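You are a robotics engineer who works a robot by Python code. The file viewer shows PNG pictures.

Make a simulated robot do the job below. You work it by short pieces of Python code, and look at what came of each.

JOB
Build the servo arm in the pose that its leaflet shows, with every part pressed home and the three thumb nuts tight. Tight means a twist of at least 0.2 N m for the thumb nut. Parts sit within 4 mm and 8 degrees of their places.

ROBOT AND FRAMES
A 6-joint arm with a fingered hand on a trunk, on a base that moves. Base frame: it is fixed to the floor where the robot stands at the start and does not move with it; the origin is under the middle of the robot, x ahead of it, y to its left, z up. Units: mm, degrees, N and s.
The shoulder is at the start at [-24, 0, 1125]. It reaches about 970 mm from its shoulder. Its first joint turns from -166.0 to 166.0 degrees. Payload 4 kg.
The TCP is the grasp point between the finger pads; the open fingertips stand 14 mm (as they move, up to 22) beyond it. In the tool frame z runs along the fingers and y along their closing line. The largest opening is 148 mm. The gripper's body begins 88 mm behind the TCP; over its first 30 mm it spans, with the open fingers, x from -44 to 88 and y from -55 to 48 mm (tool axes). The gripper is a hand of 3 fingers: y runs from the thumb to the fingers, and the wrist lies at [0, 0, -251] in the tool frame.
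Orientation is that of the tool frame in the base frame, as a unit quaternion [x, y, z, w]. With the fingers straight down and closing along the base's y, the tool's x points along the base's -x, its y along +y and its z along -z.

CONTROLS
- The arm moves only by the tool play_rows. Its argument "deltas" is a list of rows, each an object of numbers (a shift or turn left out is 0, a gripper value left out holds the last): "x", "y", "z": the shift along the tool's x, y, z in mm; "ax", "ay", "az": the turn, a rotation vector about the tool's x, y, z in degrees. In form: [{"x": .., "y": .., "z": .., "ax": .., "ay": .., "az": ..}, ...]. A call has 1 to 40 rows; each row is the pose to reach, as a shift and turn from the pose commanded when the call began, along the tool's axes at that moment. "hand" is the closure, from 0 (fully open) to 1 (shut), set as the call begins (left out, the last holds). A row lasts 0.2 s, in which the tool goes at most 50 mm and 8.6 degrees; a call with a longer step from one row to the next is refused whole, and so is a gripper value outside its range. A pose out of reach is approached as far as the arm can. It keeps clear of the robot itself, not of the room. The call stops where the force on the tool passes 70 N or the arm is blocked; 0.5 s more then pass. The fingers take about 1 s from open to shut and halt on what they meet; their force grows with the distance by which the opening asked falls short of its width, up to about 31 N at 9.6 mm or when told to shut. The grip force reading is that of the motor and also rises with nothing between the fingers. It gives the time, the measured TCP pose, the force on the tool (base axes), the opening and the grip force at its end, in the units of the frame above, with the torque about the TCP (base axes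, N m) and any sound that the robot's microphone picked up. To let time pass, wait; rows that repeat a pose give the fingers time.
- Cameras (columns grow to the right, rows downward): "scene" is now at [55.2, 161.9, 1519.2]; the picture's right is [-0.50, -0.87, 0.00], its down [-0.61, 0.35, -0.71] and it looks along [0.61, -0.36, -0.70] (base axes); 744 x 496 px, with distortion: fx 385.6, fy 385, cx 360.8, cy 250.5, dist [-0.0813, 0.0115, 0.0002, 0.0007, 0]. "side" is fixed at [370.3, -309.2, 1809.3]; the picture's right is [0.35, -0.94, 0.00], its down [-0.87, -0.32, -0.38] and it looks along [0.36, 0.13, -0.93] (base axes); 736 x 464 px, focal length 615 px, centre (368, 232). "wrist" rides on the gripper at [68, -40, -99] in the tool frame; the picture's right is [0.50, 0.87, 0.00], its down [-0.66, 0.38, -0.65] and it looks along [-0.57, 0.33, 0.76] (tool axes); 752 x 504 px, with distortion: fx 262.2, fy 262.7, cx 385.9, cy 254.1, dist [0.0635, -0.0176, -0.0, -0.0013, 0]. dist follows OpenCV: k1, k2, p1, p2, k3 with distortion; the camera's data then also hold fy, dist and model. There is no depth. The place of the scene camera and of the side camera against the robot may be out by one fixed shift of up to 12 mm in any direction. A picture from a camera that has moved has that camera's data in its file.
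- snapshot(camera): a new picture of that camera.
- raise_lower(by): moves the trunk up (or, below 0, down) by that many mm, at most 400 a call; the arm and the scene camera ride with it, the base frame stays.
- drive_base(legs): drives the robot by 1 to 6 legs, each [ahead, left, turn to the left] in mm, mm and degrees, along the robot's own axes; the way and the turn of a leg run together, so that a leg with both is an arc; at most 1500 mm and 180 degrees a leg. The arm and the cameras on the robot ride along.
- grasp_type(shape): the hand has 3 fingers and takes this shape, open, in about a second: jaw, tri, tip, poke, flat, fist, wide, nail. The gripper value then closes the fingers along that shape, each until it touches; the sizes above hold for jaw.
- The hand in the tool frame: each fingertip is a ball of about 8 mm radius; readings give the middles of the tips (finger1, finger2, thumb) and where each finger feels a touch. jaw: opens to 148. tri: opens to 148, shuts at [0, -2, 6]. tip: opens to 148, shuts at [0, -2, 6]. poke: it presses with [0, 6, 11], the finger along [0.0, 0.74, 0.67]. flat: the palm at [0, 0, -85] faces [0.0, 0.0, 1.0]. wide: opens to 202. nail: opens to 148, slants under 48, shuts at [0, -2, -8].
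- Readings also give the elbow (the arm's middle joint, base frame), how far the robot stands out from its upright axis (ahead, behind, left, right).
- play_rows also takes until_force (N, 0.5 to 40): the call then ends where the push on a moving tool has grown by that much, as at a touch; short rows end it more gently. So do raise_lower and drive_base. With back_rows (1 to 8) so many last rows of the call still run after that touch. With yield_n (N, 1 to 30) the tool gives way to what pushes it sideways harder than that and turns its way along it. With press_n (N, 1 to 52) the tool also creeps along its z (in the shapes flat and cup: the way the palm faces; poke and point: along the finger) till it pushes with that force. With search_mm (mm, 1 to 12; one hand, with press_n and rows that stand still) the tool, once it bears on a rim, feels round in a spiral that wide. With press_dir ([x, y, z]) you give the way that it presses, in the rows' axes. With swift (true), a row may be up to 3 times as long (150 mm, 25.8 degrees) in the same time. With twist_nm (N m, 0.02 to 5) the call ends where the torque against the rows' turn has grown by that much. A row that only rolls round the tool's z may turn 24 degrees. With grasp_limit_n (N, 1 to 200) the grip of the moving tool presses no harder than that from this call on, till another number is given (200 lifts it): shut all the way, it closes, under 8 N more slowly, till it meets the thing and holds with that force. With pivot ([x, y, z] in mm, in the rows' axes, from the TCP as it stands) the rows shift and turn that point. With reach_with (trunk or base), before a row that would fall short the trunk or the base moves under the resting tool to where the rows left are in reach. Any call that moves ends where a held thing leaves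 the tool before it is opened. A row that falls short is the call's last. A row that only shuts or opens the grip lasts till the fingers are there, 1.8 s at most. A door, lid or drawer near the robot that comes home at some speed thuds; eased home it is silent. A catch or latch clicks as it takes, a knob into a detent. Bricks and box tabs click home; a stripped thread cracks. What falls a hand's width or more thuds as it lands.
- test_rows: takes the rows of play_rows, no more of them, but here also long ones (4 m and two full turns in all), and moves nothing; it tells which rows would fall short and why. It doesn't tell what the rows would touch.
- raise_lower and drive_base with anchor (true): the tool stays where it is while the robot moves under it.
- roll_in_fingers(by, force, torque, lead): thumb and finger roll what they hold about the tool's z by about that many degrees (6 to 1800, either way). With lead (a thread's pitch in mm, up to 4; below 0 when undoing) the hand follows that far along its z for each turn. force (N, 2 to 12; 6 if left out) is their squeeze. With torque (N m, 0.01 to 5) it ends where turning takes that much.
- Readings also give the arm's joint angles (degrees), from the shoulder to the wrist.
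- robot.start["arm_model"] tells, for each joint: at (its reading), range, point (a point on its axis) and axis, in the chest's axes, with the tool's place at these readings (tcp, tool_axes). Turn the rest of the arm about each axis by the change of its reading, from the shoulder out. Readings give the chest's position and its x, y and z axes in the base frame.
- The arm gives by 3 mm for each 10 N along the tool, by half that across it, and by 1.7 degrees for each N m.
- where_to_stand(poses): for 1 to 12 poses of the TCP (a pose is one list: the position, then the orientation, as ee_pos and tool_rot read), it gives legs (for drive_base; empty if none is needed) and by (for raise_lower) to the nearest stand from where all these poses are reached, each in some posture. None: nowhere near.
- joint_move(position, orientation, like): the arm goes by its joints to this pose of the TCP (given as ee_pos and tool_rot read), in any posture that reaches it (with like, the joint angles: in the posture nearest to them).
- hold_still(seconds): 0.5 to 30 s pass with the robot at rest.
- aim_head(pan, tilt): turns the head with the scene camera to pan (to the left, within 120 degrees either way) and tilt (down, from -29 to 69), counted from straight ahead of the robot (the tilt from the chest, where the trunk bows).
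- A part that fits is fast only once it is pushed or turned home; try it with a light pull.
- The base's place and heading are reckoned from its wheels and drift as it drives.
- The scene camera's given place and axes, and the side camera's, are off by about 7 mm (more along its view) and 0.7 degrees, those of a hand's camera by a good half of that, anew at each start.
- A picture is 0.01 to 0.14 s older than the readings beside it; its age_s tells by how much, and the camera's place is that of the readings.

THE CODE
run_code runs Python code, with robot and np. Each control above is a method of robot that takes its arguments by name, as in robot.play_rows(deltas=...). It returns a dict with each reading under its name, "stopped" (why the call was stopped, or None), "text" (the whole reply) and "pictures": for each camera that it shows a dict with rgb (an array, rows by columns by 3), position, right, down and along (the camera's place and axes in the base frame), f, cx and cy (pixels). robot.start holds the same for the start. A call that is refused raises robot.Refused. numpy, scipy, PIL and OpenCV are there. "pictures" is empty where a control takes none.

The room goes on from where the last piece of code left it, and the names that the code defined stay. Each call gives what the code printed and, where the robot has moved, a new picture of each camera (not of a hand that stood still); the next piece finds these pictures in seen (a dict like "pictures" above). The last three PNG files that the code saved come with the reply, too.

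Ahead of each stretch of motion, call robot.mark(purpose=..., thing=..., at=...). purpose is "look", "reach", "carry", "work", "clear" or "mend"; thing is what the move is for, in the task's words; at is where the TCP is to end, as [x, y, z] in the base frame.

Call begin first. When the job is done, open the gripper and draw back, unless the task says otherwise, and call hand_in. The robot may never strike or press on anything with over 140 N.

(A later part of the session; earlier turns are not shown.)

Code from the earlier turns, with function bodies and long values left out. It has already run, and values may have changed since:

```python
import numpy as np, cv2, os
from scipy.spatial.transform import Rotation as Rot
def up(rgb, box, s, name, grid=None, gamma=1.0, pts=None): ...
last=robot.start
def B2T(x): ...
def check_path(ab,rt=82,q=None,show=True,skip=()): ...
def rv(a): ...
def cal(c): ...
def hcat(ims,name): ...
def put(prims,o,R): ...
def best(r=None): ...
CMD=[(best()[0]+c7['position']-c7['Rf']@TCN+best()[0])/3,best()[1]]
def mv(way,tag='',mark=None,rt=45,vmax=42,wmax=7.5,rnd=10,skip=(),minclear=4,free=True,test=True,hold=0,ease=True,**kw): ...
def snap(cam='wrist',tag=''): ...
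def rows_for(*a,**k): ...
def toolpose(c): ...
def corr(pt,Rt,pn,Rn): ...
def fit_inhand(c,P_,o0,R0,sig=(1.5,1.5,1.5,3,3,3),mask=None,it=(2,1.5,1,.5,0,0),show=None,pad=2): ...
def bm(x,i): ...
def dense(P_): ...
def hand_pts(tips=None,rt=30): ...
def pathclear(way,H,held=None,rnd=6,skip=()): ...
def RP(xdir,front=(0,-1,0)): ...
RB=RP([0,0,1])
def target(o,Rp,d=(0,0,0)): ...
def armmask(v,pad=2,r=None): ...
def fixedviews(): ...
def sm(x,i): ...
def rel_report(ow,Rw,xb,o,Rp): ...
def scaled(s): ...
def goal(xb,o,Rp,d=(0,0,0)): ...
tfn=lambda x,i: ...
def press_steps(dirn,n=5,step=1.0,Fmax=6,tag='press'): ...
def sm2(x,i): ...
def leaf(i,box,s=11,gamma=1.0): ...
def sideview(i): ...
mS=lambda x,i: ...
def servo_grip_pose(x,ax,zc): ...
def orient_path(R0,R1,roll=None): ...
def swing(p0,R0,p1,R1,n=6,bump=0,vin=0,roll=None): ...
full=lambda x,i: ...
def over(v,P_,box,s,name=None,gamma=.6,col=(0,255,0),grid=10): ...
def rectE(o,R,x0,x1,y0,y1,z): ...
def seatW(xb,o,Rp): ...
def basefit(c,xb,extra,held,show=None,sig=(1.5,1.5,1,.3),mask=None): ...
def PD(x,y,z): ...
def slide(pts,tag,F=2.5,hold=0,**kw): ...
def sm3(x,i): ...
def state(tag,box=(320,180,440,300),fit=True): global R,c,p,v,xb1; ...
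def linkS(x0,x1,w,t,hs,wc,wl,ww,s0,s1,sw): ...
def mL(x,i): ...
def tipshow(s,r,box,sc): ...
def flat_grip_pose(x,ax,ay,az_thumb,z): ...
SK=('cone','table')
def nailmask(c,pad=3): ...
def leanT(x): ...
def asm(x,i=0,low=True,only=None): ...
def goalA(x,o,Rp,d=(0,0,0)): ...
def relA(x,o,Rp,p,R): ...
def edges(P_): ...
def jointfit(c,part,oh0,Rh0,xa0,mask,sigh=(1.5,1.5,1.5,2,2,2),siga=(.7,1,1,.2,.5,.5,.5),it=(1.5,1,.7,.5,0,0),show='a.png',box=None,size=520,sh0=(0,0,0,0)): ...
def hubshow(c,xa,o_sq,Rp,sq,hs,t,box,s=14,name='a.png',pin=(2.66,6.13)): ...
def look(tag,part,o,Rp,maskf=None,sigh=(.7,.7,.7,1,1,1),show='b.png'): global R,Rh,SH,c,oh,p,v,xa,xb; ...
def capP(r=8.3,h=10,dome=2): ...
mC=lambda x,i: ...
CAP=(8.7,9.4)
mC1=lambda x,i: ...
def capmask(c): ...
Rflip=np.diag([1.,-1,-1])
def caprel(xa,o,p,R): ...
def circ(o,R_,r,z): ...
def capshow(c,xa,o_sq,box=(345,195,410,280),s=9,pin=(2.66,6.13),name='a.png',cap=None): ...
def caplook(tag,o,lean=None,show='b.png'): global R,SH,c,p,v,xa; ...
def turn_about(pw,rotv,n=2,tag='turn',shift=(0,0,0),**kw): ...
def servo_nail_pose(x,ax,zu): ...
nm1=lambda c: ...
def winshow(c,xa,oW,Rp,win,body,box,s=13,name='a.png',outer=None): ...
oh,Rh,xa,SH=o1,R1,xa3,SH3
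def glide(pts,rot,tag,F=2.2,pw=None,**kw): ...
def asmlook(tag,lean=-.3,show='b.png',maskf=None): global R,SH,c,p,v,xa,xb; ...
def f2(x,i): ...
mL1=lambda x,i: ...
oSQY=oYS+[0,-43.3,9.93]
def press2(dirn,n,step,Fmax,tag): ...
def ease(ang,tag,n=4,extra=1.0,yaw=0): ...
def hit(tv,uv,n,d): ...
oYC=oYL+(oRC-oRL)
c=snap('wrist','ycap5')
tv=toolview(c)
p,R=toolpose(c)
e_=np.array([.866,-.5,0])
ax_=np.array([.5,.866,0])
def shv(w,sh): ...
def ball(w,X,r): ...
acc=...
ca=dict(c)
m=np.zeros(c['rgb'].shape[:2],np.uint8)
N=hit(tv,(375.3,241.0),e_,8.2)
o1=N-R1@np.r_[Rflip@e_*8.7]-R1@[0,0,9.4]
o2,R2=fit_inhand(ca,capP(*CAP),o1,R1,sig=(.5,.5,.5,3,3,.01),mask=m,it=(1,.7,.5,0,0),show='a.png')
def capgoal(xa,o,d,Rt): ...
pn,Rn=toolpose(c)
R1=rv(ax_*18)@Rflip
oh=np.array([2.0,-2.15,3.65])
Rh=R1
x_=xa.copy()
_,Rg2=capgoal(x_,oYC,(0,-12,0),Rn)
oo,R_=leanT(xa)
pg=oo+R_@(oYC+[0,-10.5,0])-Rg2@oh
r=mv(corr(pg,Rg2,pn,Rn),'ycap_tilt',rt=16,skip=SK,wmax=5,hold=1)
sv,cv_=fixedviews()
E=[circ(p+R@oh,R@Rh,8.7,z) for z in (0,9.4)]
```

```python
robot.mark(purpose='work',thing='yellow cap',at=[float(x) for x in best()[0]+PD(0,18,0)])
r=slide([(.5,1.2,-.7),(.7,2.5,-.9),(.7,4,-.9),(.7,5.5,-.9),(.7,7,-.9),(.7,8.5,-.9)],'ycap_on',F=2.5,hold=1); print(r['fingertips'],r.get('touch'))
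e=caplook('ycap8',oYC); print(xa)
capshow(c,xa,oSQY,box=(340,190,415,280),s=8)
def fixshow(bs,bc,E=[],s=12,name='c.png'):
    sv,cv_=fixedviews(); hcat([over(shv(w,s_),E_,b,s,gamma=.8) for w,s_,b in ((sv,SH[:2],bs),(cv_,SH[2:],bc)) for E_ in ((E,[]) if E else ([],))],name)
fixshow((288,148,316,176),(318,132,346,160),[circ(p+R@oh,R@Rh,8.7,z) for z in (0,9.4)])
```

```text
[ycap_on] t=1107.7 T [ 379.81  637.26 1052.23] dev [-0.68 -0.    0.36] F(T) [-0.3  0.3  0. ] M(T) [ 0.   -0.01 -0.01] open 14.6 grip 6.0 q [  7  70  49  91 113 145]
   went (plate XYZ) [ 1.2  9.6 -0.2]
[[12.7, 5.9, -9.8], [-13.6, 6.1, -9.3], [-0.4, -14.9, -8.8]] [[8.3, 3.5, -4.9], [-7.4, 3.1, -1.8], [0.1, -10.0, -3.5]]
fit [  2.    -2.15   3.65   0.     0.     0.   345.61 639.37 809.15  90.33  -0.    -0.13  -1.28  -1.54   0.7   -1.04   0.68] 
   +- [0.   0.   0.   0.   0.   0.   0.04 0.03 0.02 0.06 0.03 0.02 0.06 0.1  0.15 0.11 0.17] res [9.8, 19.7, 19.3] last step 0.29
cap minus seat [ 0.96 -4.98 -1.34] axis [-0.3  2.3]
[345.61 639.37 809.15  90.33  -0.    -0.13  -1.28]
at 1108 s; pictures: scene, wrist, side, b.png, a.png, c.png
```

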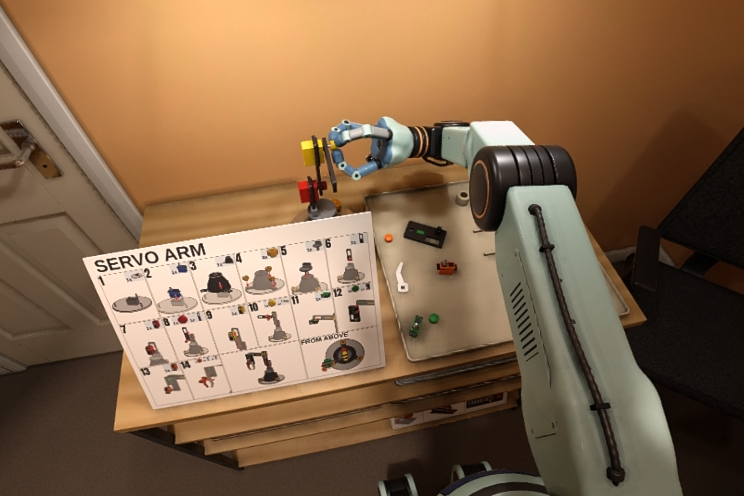

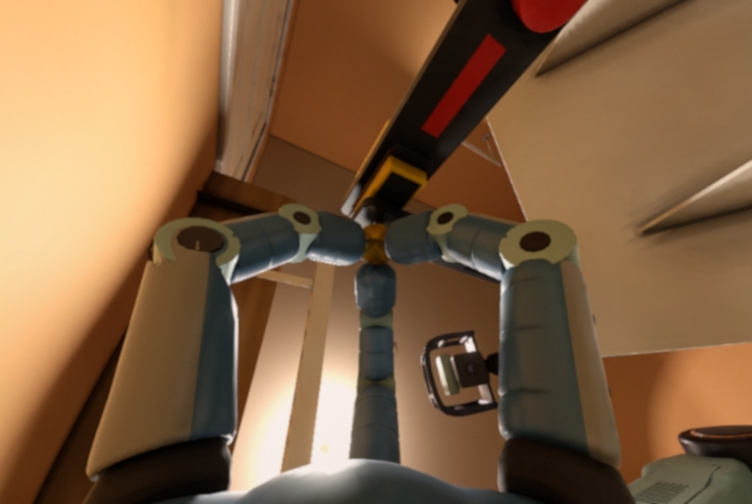

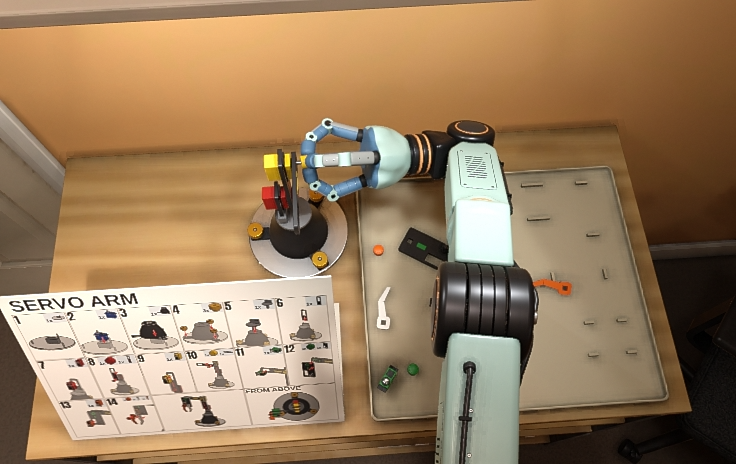

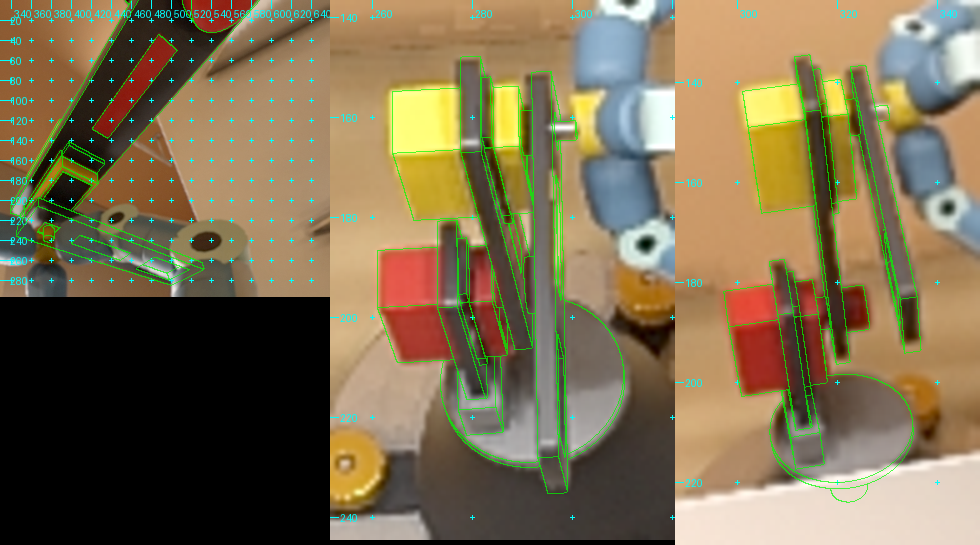

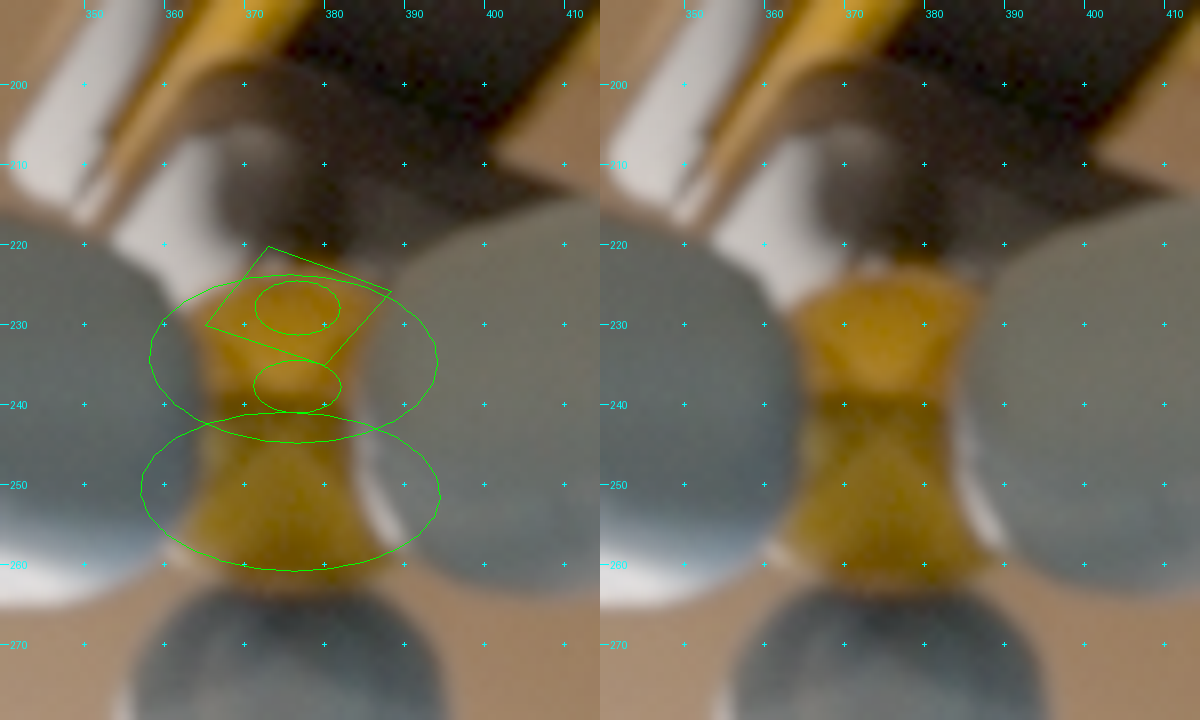

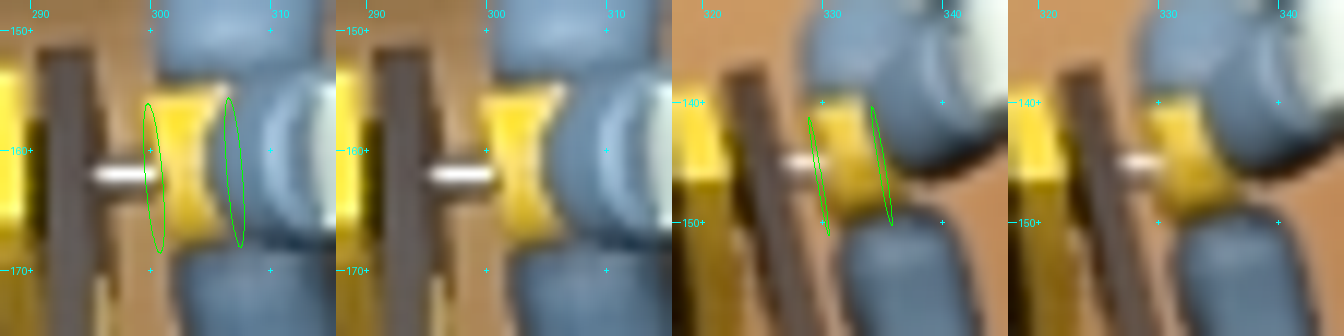

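```python
r=slide([(-.7,0,.6),(-1.4,0,1.2),(-2.0,0,1.8)],'ycap_shift',F=2.5,hold=2); print(r['fingertips'],r.get('touch'))
e=caplook('ycap9',oYC); print(xa)
capshow(c,xa,oSQY,box=(340,190,415,280),s=8)
fixshow((288,148,316,176),(318,132,346,160),[circ(p+R@oh,R@Rh,8.7,z) for z in (0,9.4)])
```

```text
[ycap_shift] t=1108.9 T [ 380.11  634.54 1054.  ] dev [-0.36 -0.73  0.33] F(T) [-0.5 -0.3 -2.4] M(T) [ 0.   -0.01  0.  ] open 14.6 grip 5.9 q [  7  69  50  91 113 144]
   meanF(T) [-0.11  0.06 -0.99]
   went (plate XYZ) [-2.7 -0.3  1.8]
[[12.7, 5.9, -9.8], [-11.8, 5.7, -8.6], [-0.4, -14.9, -8.8]] [[7.5, 2.7, -3.7], [-7.9, 3.8, -1.5], [0.0, -9.7, -3.3]]
fit [  2.    -2.15   3.65   0.     0.     0.   346.15 638.48 809.88  90.71  -0.37  -1.2   -0.59  -1.32  -0.04  -1.36   0.11] 
   +- [0.   0.   0.   0.   0.   0.   0.04 0.03 0.02 0.05 0.03 0.02 0.05 0.1  0.14 0.11 0.17] res [10.2, 19.3, 19.0] last step 0.12
cap minus seat [ 1.01 -5.32 -0.63] axis [-1.3  2. ]
[346.15 638.48 809.88  90.71  -0.37  -1.2   -0.59]
at 1109 s; pictures: scene, wrist, side, b.png, a.png, c.png
```

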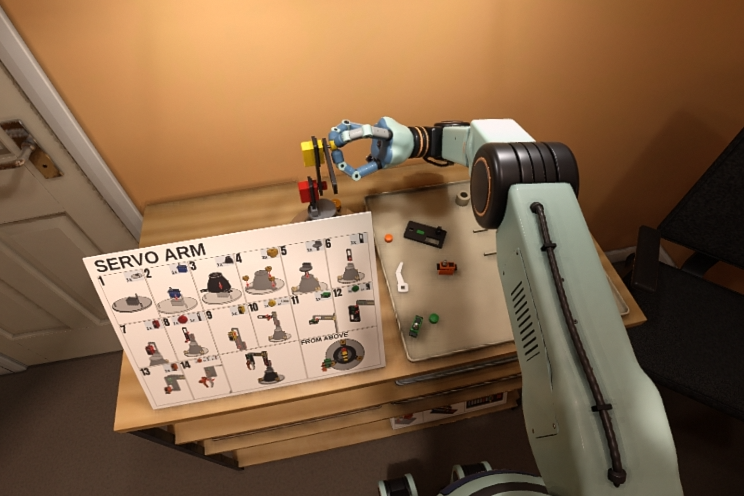

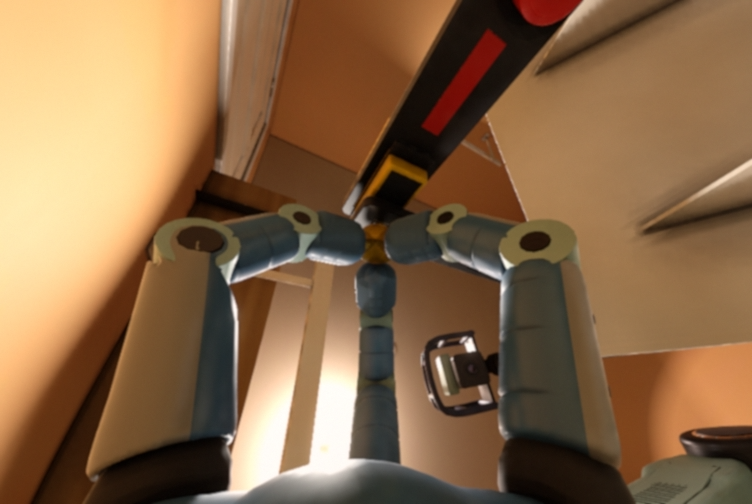

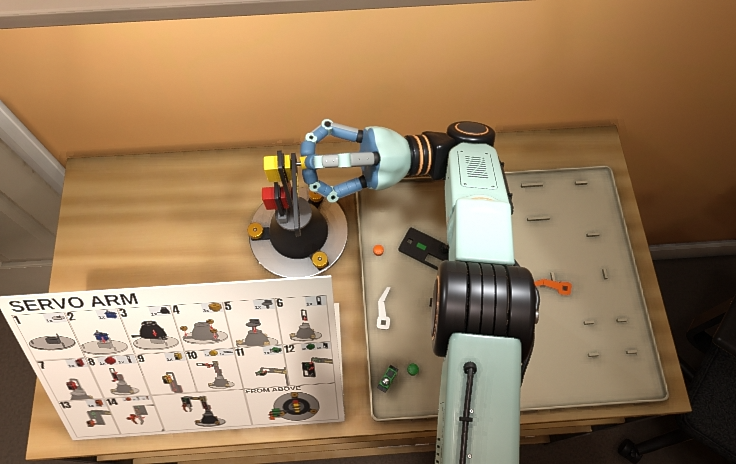

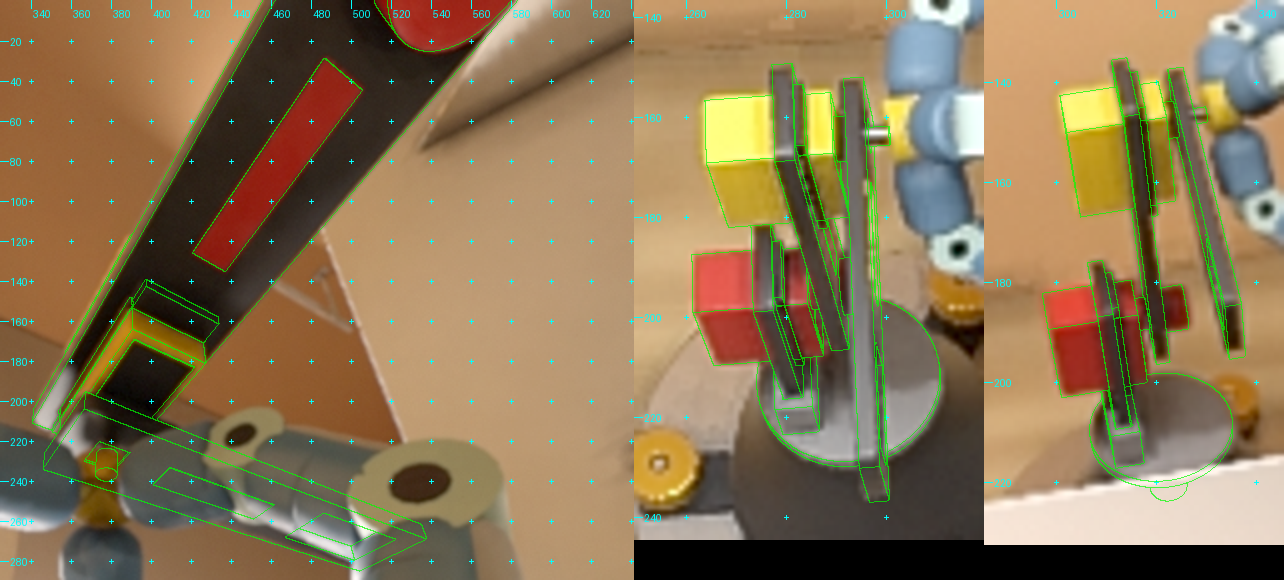

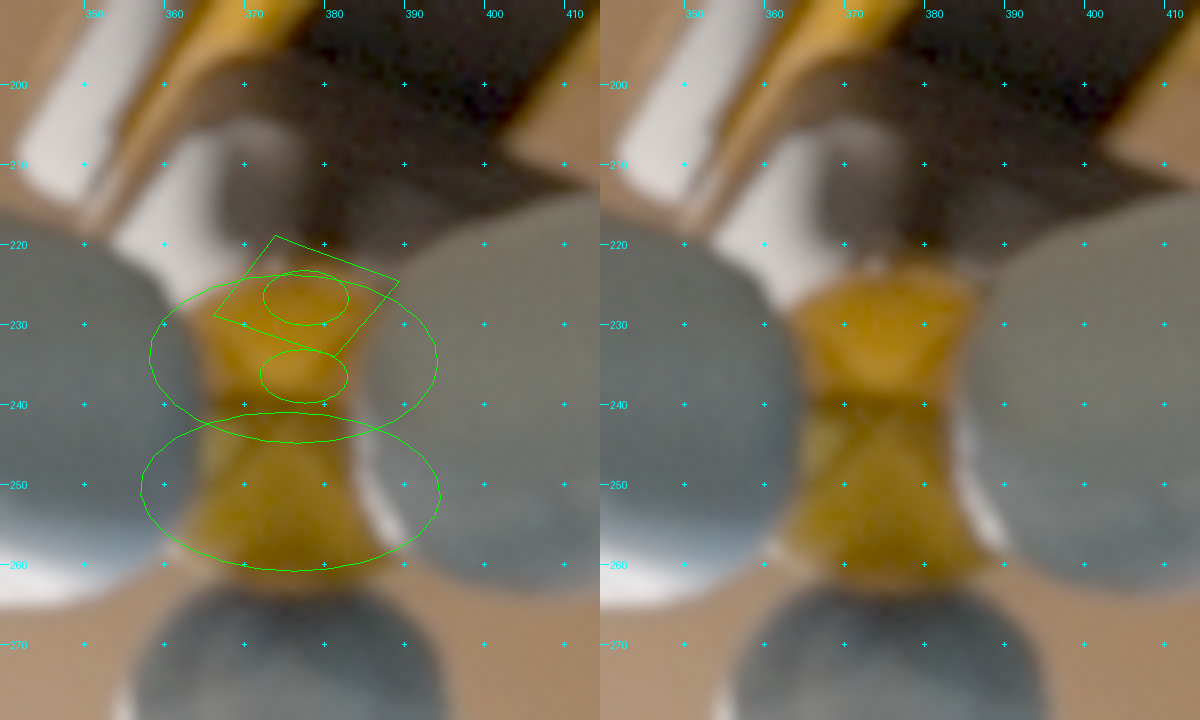

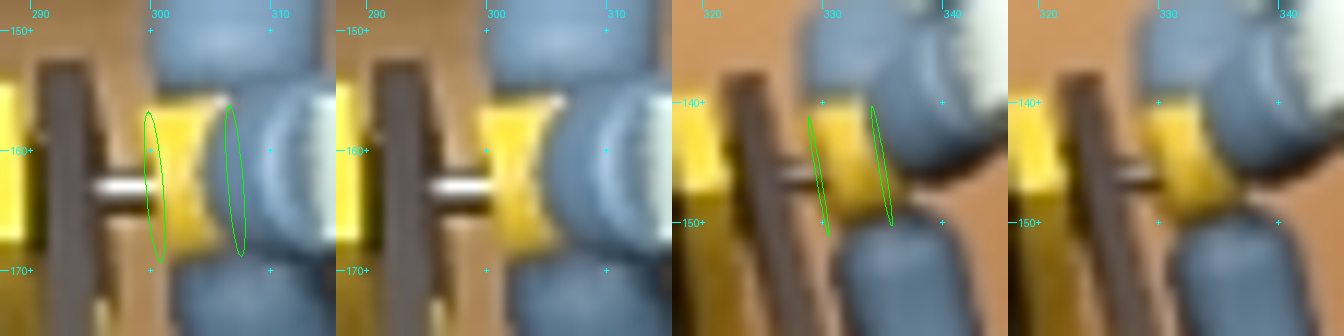

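```python
r=glide([(.8,1,-.4),(1.5,2.5,-.4),(1.8,4,-.1),(1.8,5.5,.2),(1.8,7,.5),(1.8,8.5,.8),(1.8,10,1.1),(1.8,11.5,1.4)],(-1.5,0,0),'ycap_on2',F=2.5)
e=caplook('ycap10',oYC,lean=-3); print(xa)
capshow(c,xa,oSQY,box=(340,190,415,280),s=8)
fixshow((280,148,308,176),(310,132,338,160),[circ(p+R@oh,R@Rh,8.7,z) for z in (0,9.4)])
```

```text
[ycap_on2] t=1110.8 T [ 369.56  638.15 1055.08] dev [0.58 0.99 0.01] F(T) [ 1.4 -0.2 -1.5] M(T) [-0.03 -0.03 -0.04] open 14.6 grip 5.5 q [  6  68  51  90 111 145]
   went (plate XYZ) [ 3.5 10.6  1.1] [[12.7, 5.9, -9.8], [-11.8, 5.7, -8.6], [-0.4, -14.9, -8.8]] [[7.9, 3.2, -3.9], [-7.8, 3.2, -2.6], [0.0, -10.3, -4.7]]
fit [  2.    -2.15   3.65   0.     0.     0.   345.58 639.33 809.65  90.39  -2.46  -0.14  -0.77  -1.69   0.81  -1.53   0.91] 
   +- [0.   0.   0.   0.   0.   0.   0.04 0.03 0.02 0.05 0.02 0.02 0.05 0.12 0.16 0.11 0.18] res [9.8, 22.0, 19.8] last step 0.05
cap minus seat [ 0.95 -1.75 -0.6 ] axis [-0.8  1.5]
[345.58 639.33 809.65  90.39  -2.46  -0.14  -0.77]
at 1111 s; pictures: scene, wrist, side, b.png, a.png, c.png
```

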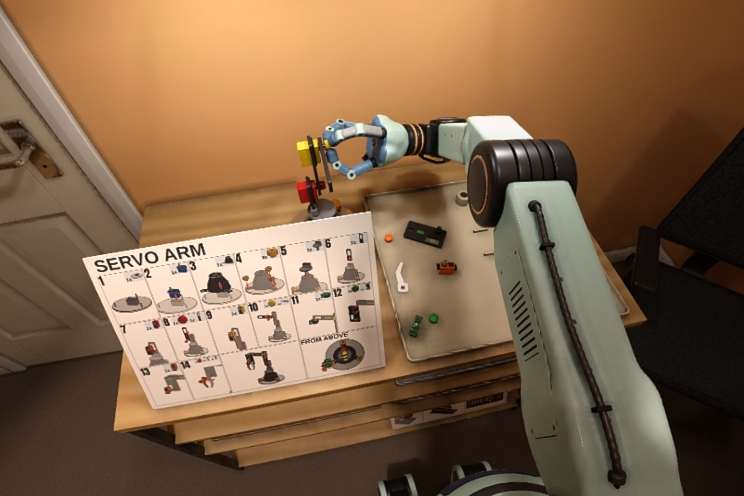

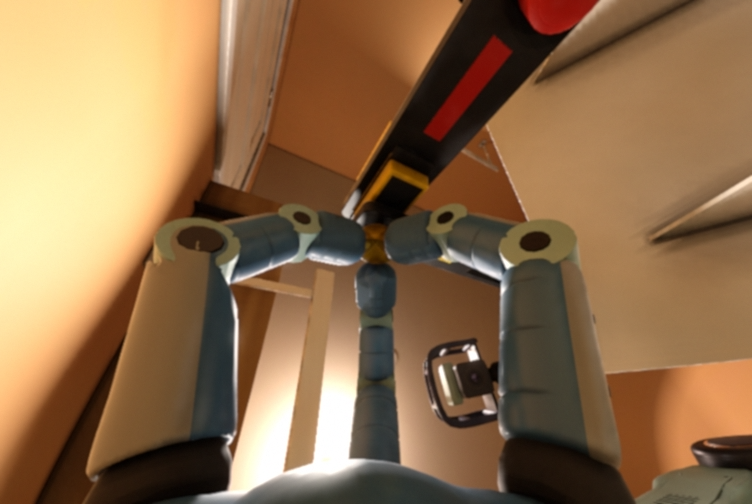

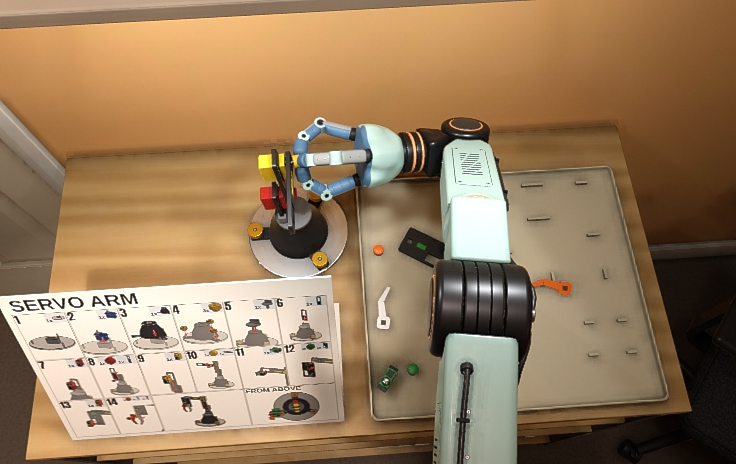

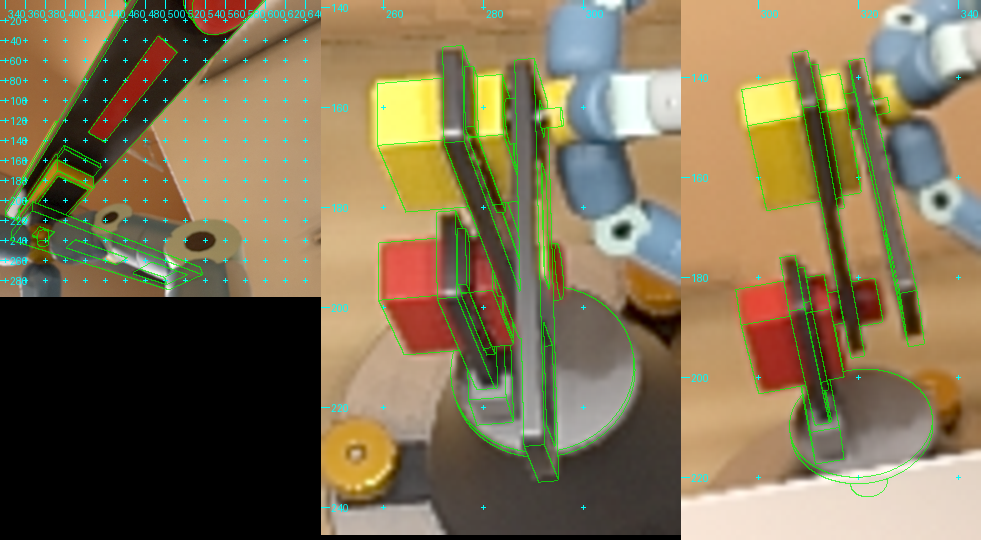

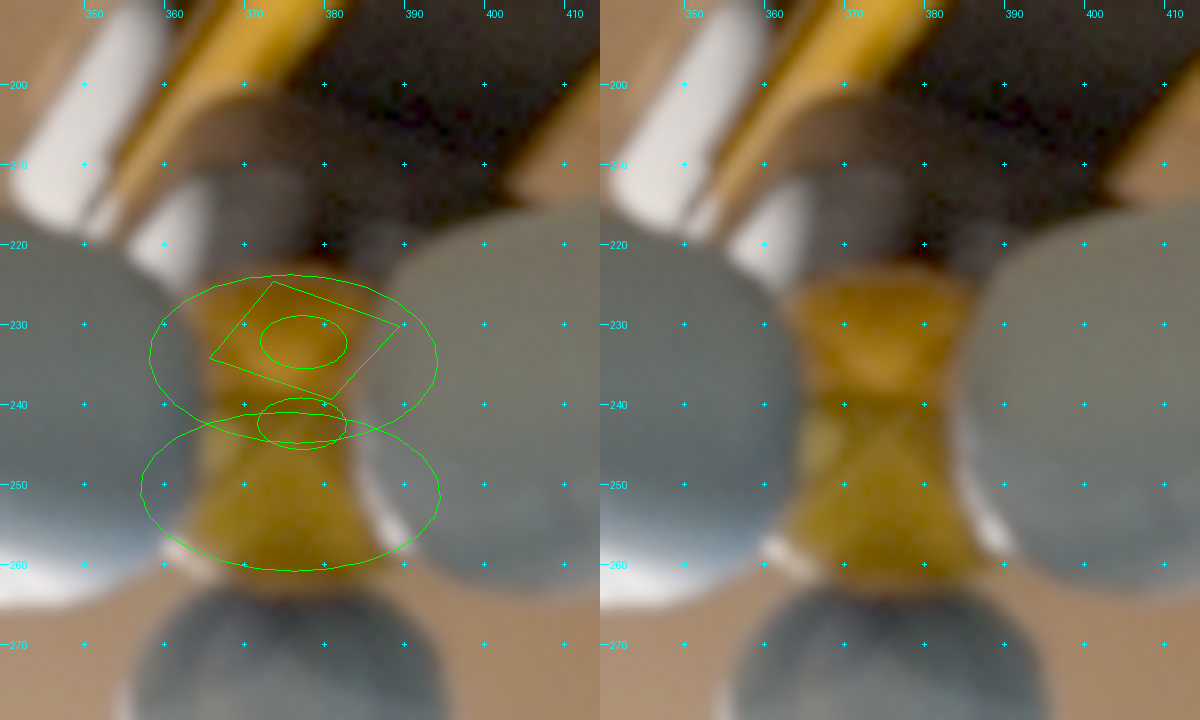

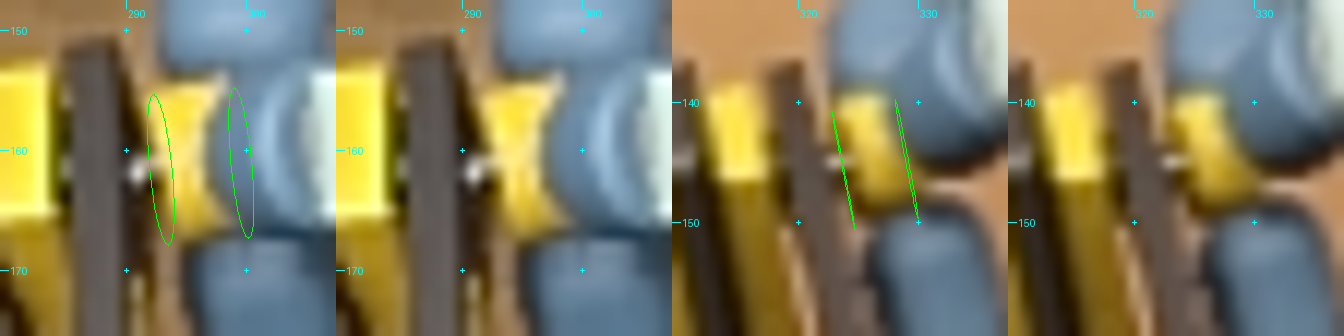

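```python
r=press2(PD(-.12,1,.12),8,1.1,4.3,'ycap_press'); print(r['fingertips'],r.get('touch'))
e=caplook('ycap11',oYC,lean=-4.5); print(xa)
capshow(c,xa,oSQY,box=(340,190,415,280),s=8)
fixshow((276,148,304,176),(306,132,334,160),[circ(p+R@oh,R@Rh,8.7,z) for z in (0,9.4)])
```

```text
went 1.3 F 1.2 [ 1.2 -0.2 -0.5] [ 1.2 -0.2 -0.5]  
went 1.8 F 1.6 [1.6 0.1 0.3] [1.6 0.1 0.3]  
went 3.5 F 2.1 [2.2 0.5 1.1] [2.2 0.5 1.1]  
went 4.5 F 2.6 [2.5 0.5 0.2] [2.5 0.5 0.2]  
went 5.2 F 2.6 [ 2.7 -0.5  0.4] [ 2.7 -0.5  0.4]  
went 6.3 F 3.6 [3.5 0.9 0. ] [3.5 0.9 0. ]  
went 6.4 F 3.1 [3.1 0.2 0.1] [3.1 0.2 0.1]  
went 8.3 F 4.1 [4.1 0.1 0.4] [4.1 0.1 0.4]  
[[12.1, 6.9, -8.7], [-13.8, 6.2, -8.0], [0.0, -13.5, -10.7]] [[7.5, 2.6, -4.0], [-7.8, 3.6, -1.8], [-0.8, -8.8, -3.8]]
fit [  2.    -2.15   3.65   0.     0.     0.   345.88 639.04 809.28  89.7   -4.66  -0.69  -0.38  -1.34   0.63  -1.52   0.55] 
   +- [0.   0.   0.   0.   0.   0.   0.04 0.03 0.02 0.06 0.02 0.02 0.05 0.1  0.14 0.11 0.17] res [8.3, 21.2, 19.5] last step 0.09
cap minus seat [ 1.01  0.97 -0.49] axis [-0.5 -0.7]
[345.88 639.04 809.28  89.7   -4.66  -0.69  -0.38]
at 1116 s; pictures: scene, wrist, side, b.png, a.png, c.png
```

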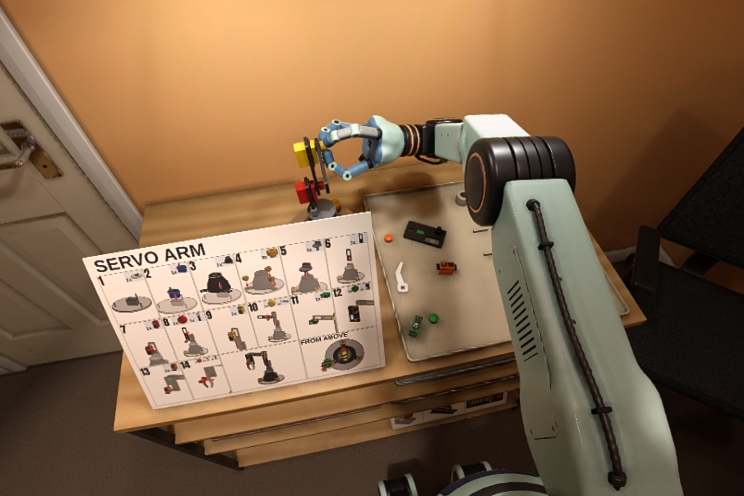

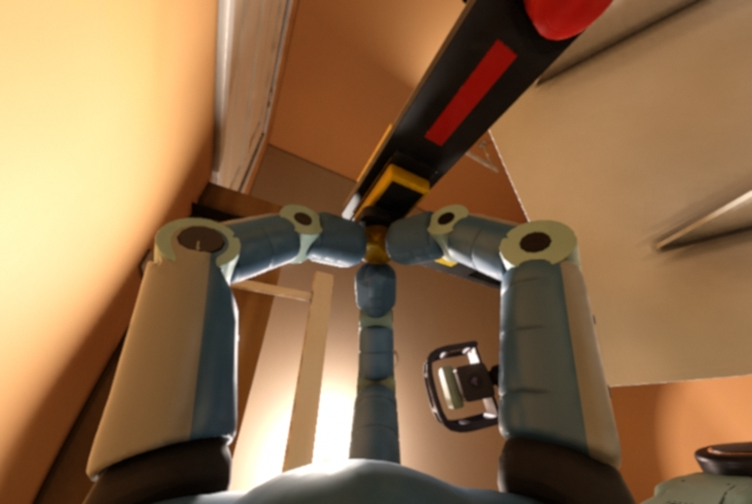

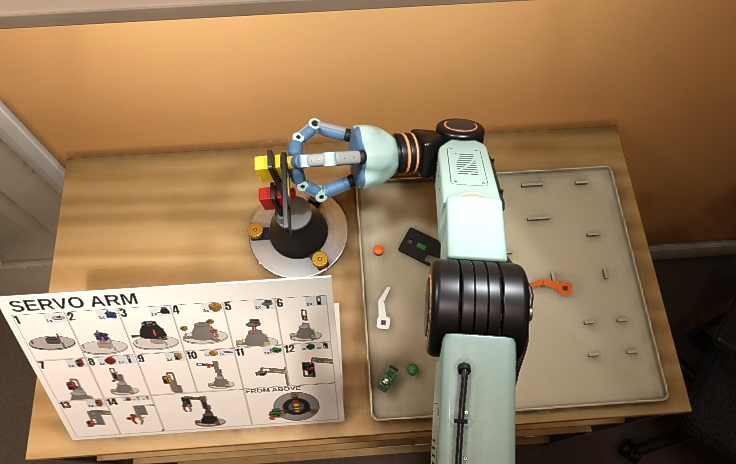

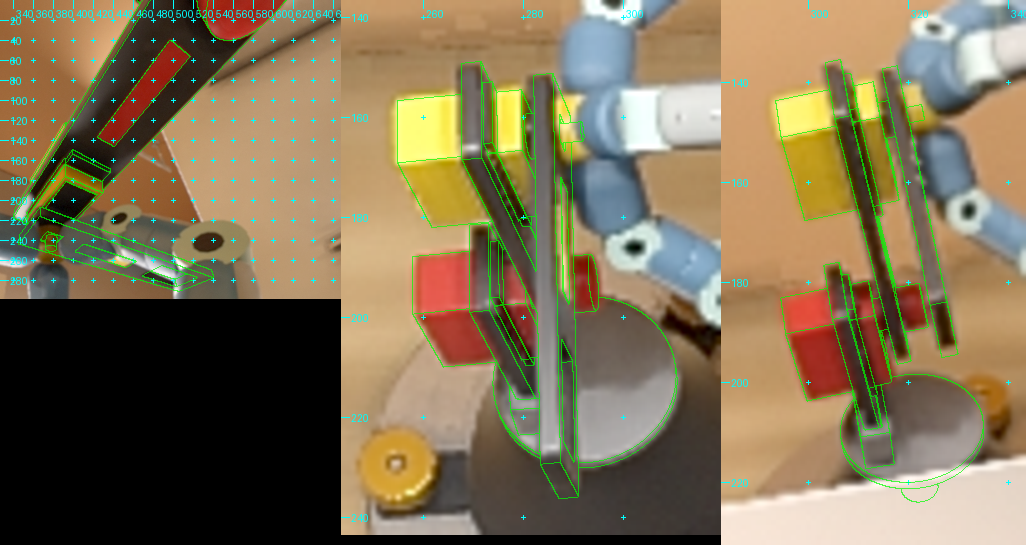

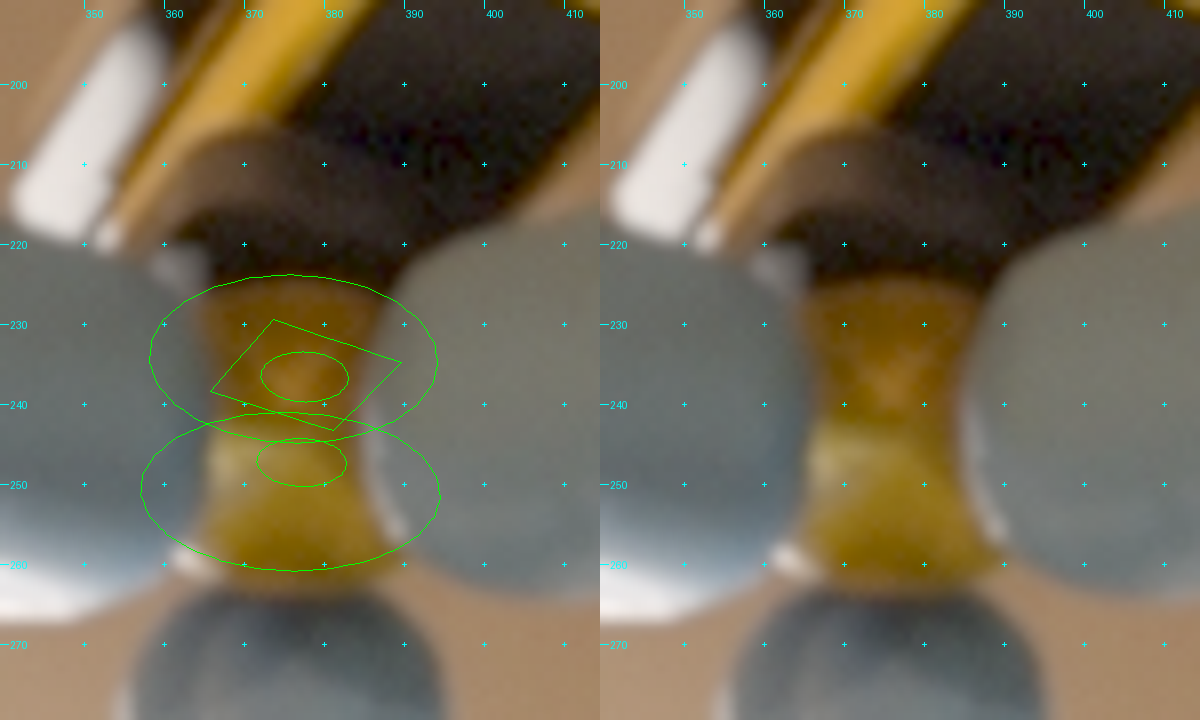

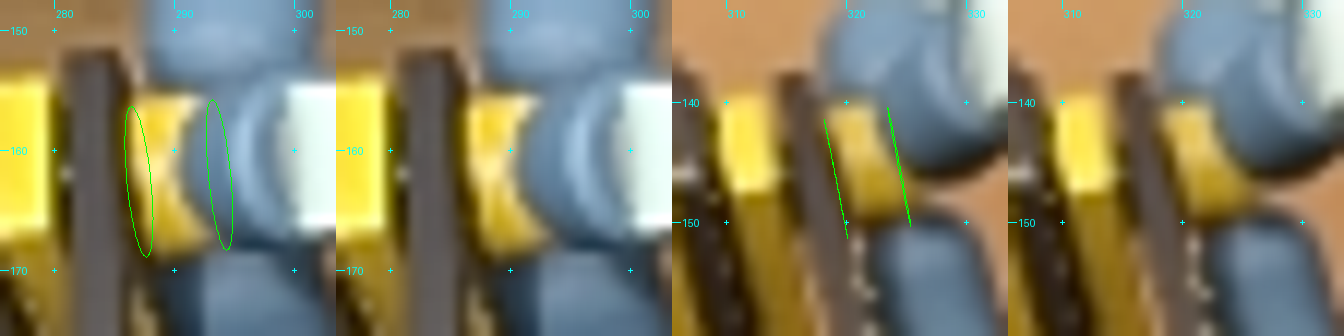

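```python
s0=snap('side')
r=press2(PD(0,1,.2),4,1.0,5.2,'ycap_press'); print(r['fingertips'],r.get('touch'))
e=caplook('ycap12',oYC,lean=-5.5); print(xa)
s1=snap('side')
hcat([up(s['rgb'],(240,140,360,285),5,None,grid=20) for s in (s0,s1)],'a.png')
```

```text
went 0.3 F 3.4 [ 3.3  0.3 -0.4] [ 3.3  0.3 -0.4]  
went 0.8 F 4.7 [ 4.8 -0.7  0.3] [ 4.8 -0.7  0.3]  
went 1.9 F 6.3 [6.3 0.4 0.4] [6.3 0.4 0.4]  
[[11.5, 6.4, -9.2], [-12.2, 5.6, -9.3], [0.0, -13.5, -10.7]] [[8.5, 2.8, -3.9], [-8.0, 4.2, -2.1], [0.6, -8.9, -3.8]]
fit [  2.    -2.15   3.65   0.     0.     0.   346.87 639.04 809.57  89.17  -5.47  -0.86  -0.19  -1.73   0.42  -2.12   0.78] 
   +- [0.   0.   0.   0.   0.   0.   0.04 0.03 0.02 0.06 0.02 0.02 0.05 0.1  0.14 0.12 0.17] res [9.0, 21.8, 19.5] last step 0.07
cap minus seat [ 1.03  1.51 -0.11] axis [-0.1 -1.6]
[346.87 639.04 809.57  89.17  -5.47  -0.86  -0.19]
at 1117 s; pictures: scene, wrist, side, b.png, a.png
```

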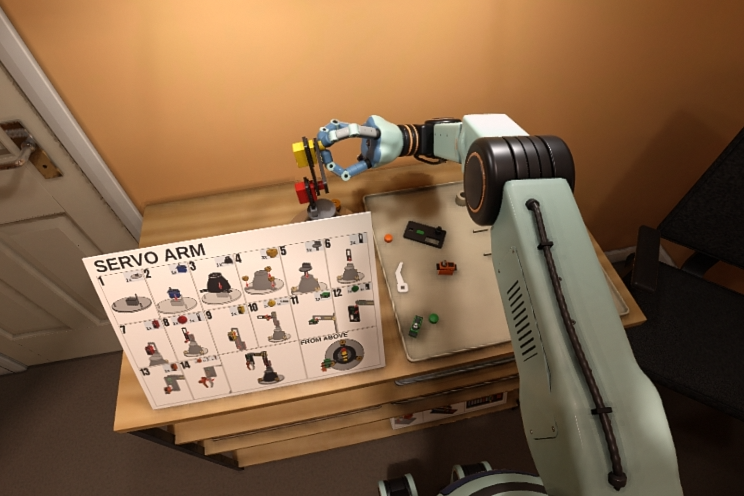

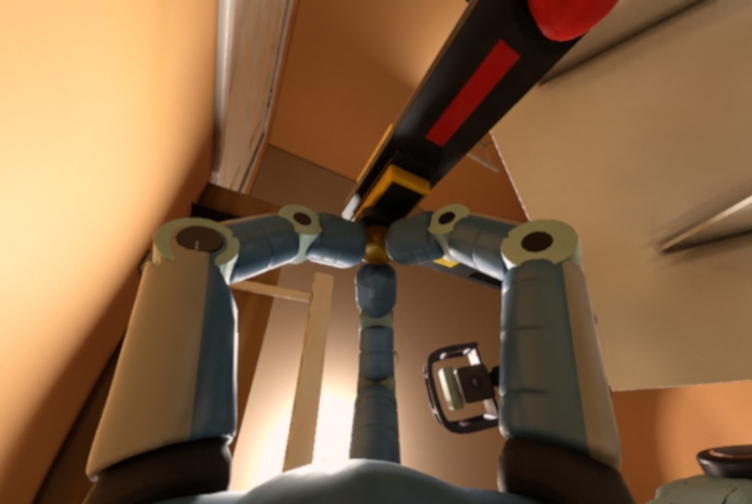

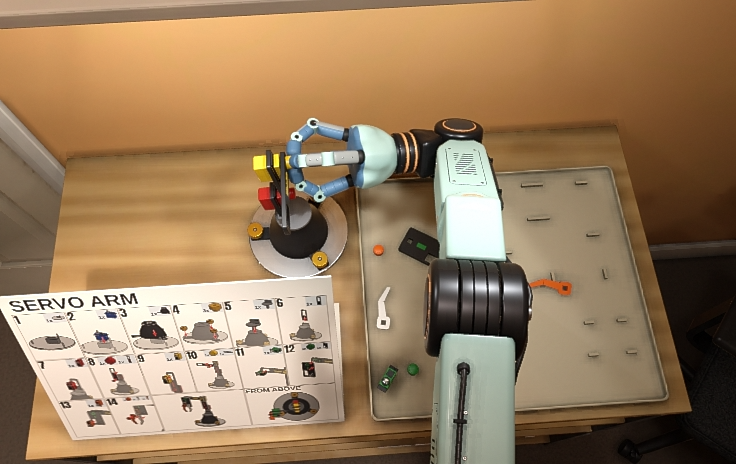

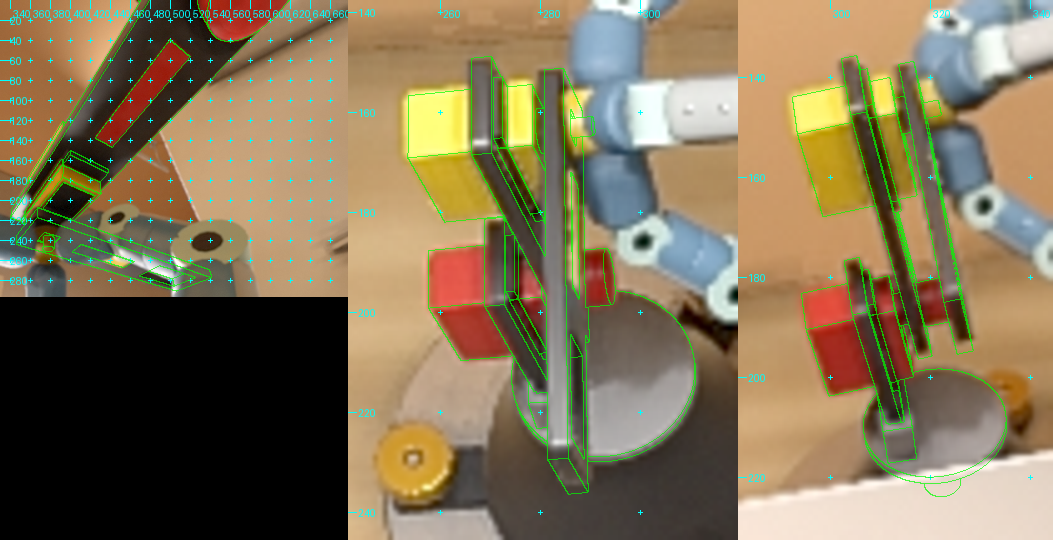

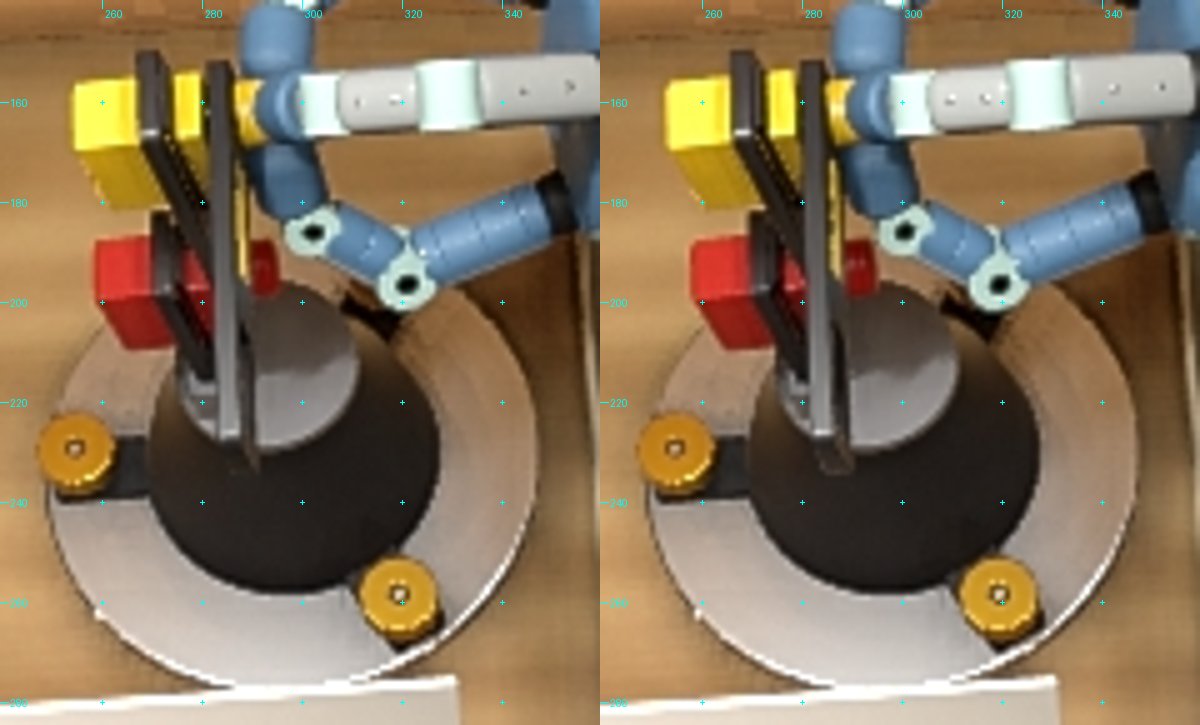

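```python
def avg(cam,n=6): return np.mean([robot.snapshot(camera=cam)['pictures'][cam]['rgb'].astype(float) for k in range(n)],0).astype(np.uint8)
ca=dict(c); ca['rgb']=avg('wrist'); va=cal(ca)
oo,R_=leanT(xa); E=[circ(oo+R_@oYC,R_@RB,8.7,z) for z in (0,9.4)]
hcat([over(va,E,(350,208,402,272),13,gamma=.45),over(va,[],(350,208,402,272),13,gamma=.45)],'a.png')
sv,cv_=fixedviews(); sv=shv(sv,SH[:2]); cv_=shv(cv_,SH[2:]); sv['rgb']=avg('side'); cv_['rgb']=avg('scene')
hcat([over(w,E_,b,16,gamma=.8) for w,b in ((sv,(276,150,298,174)),(cv_,(310,133,332,157))) for E_ in (E,[])],'b.png')
```

```text
at 1117 s; pictures: a.png, b.png
```

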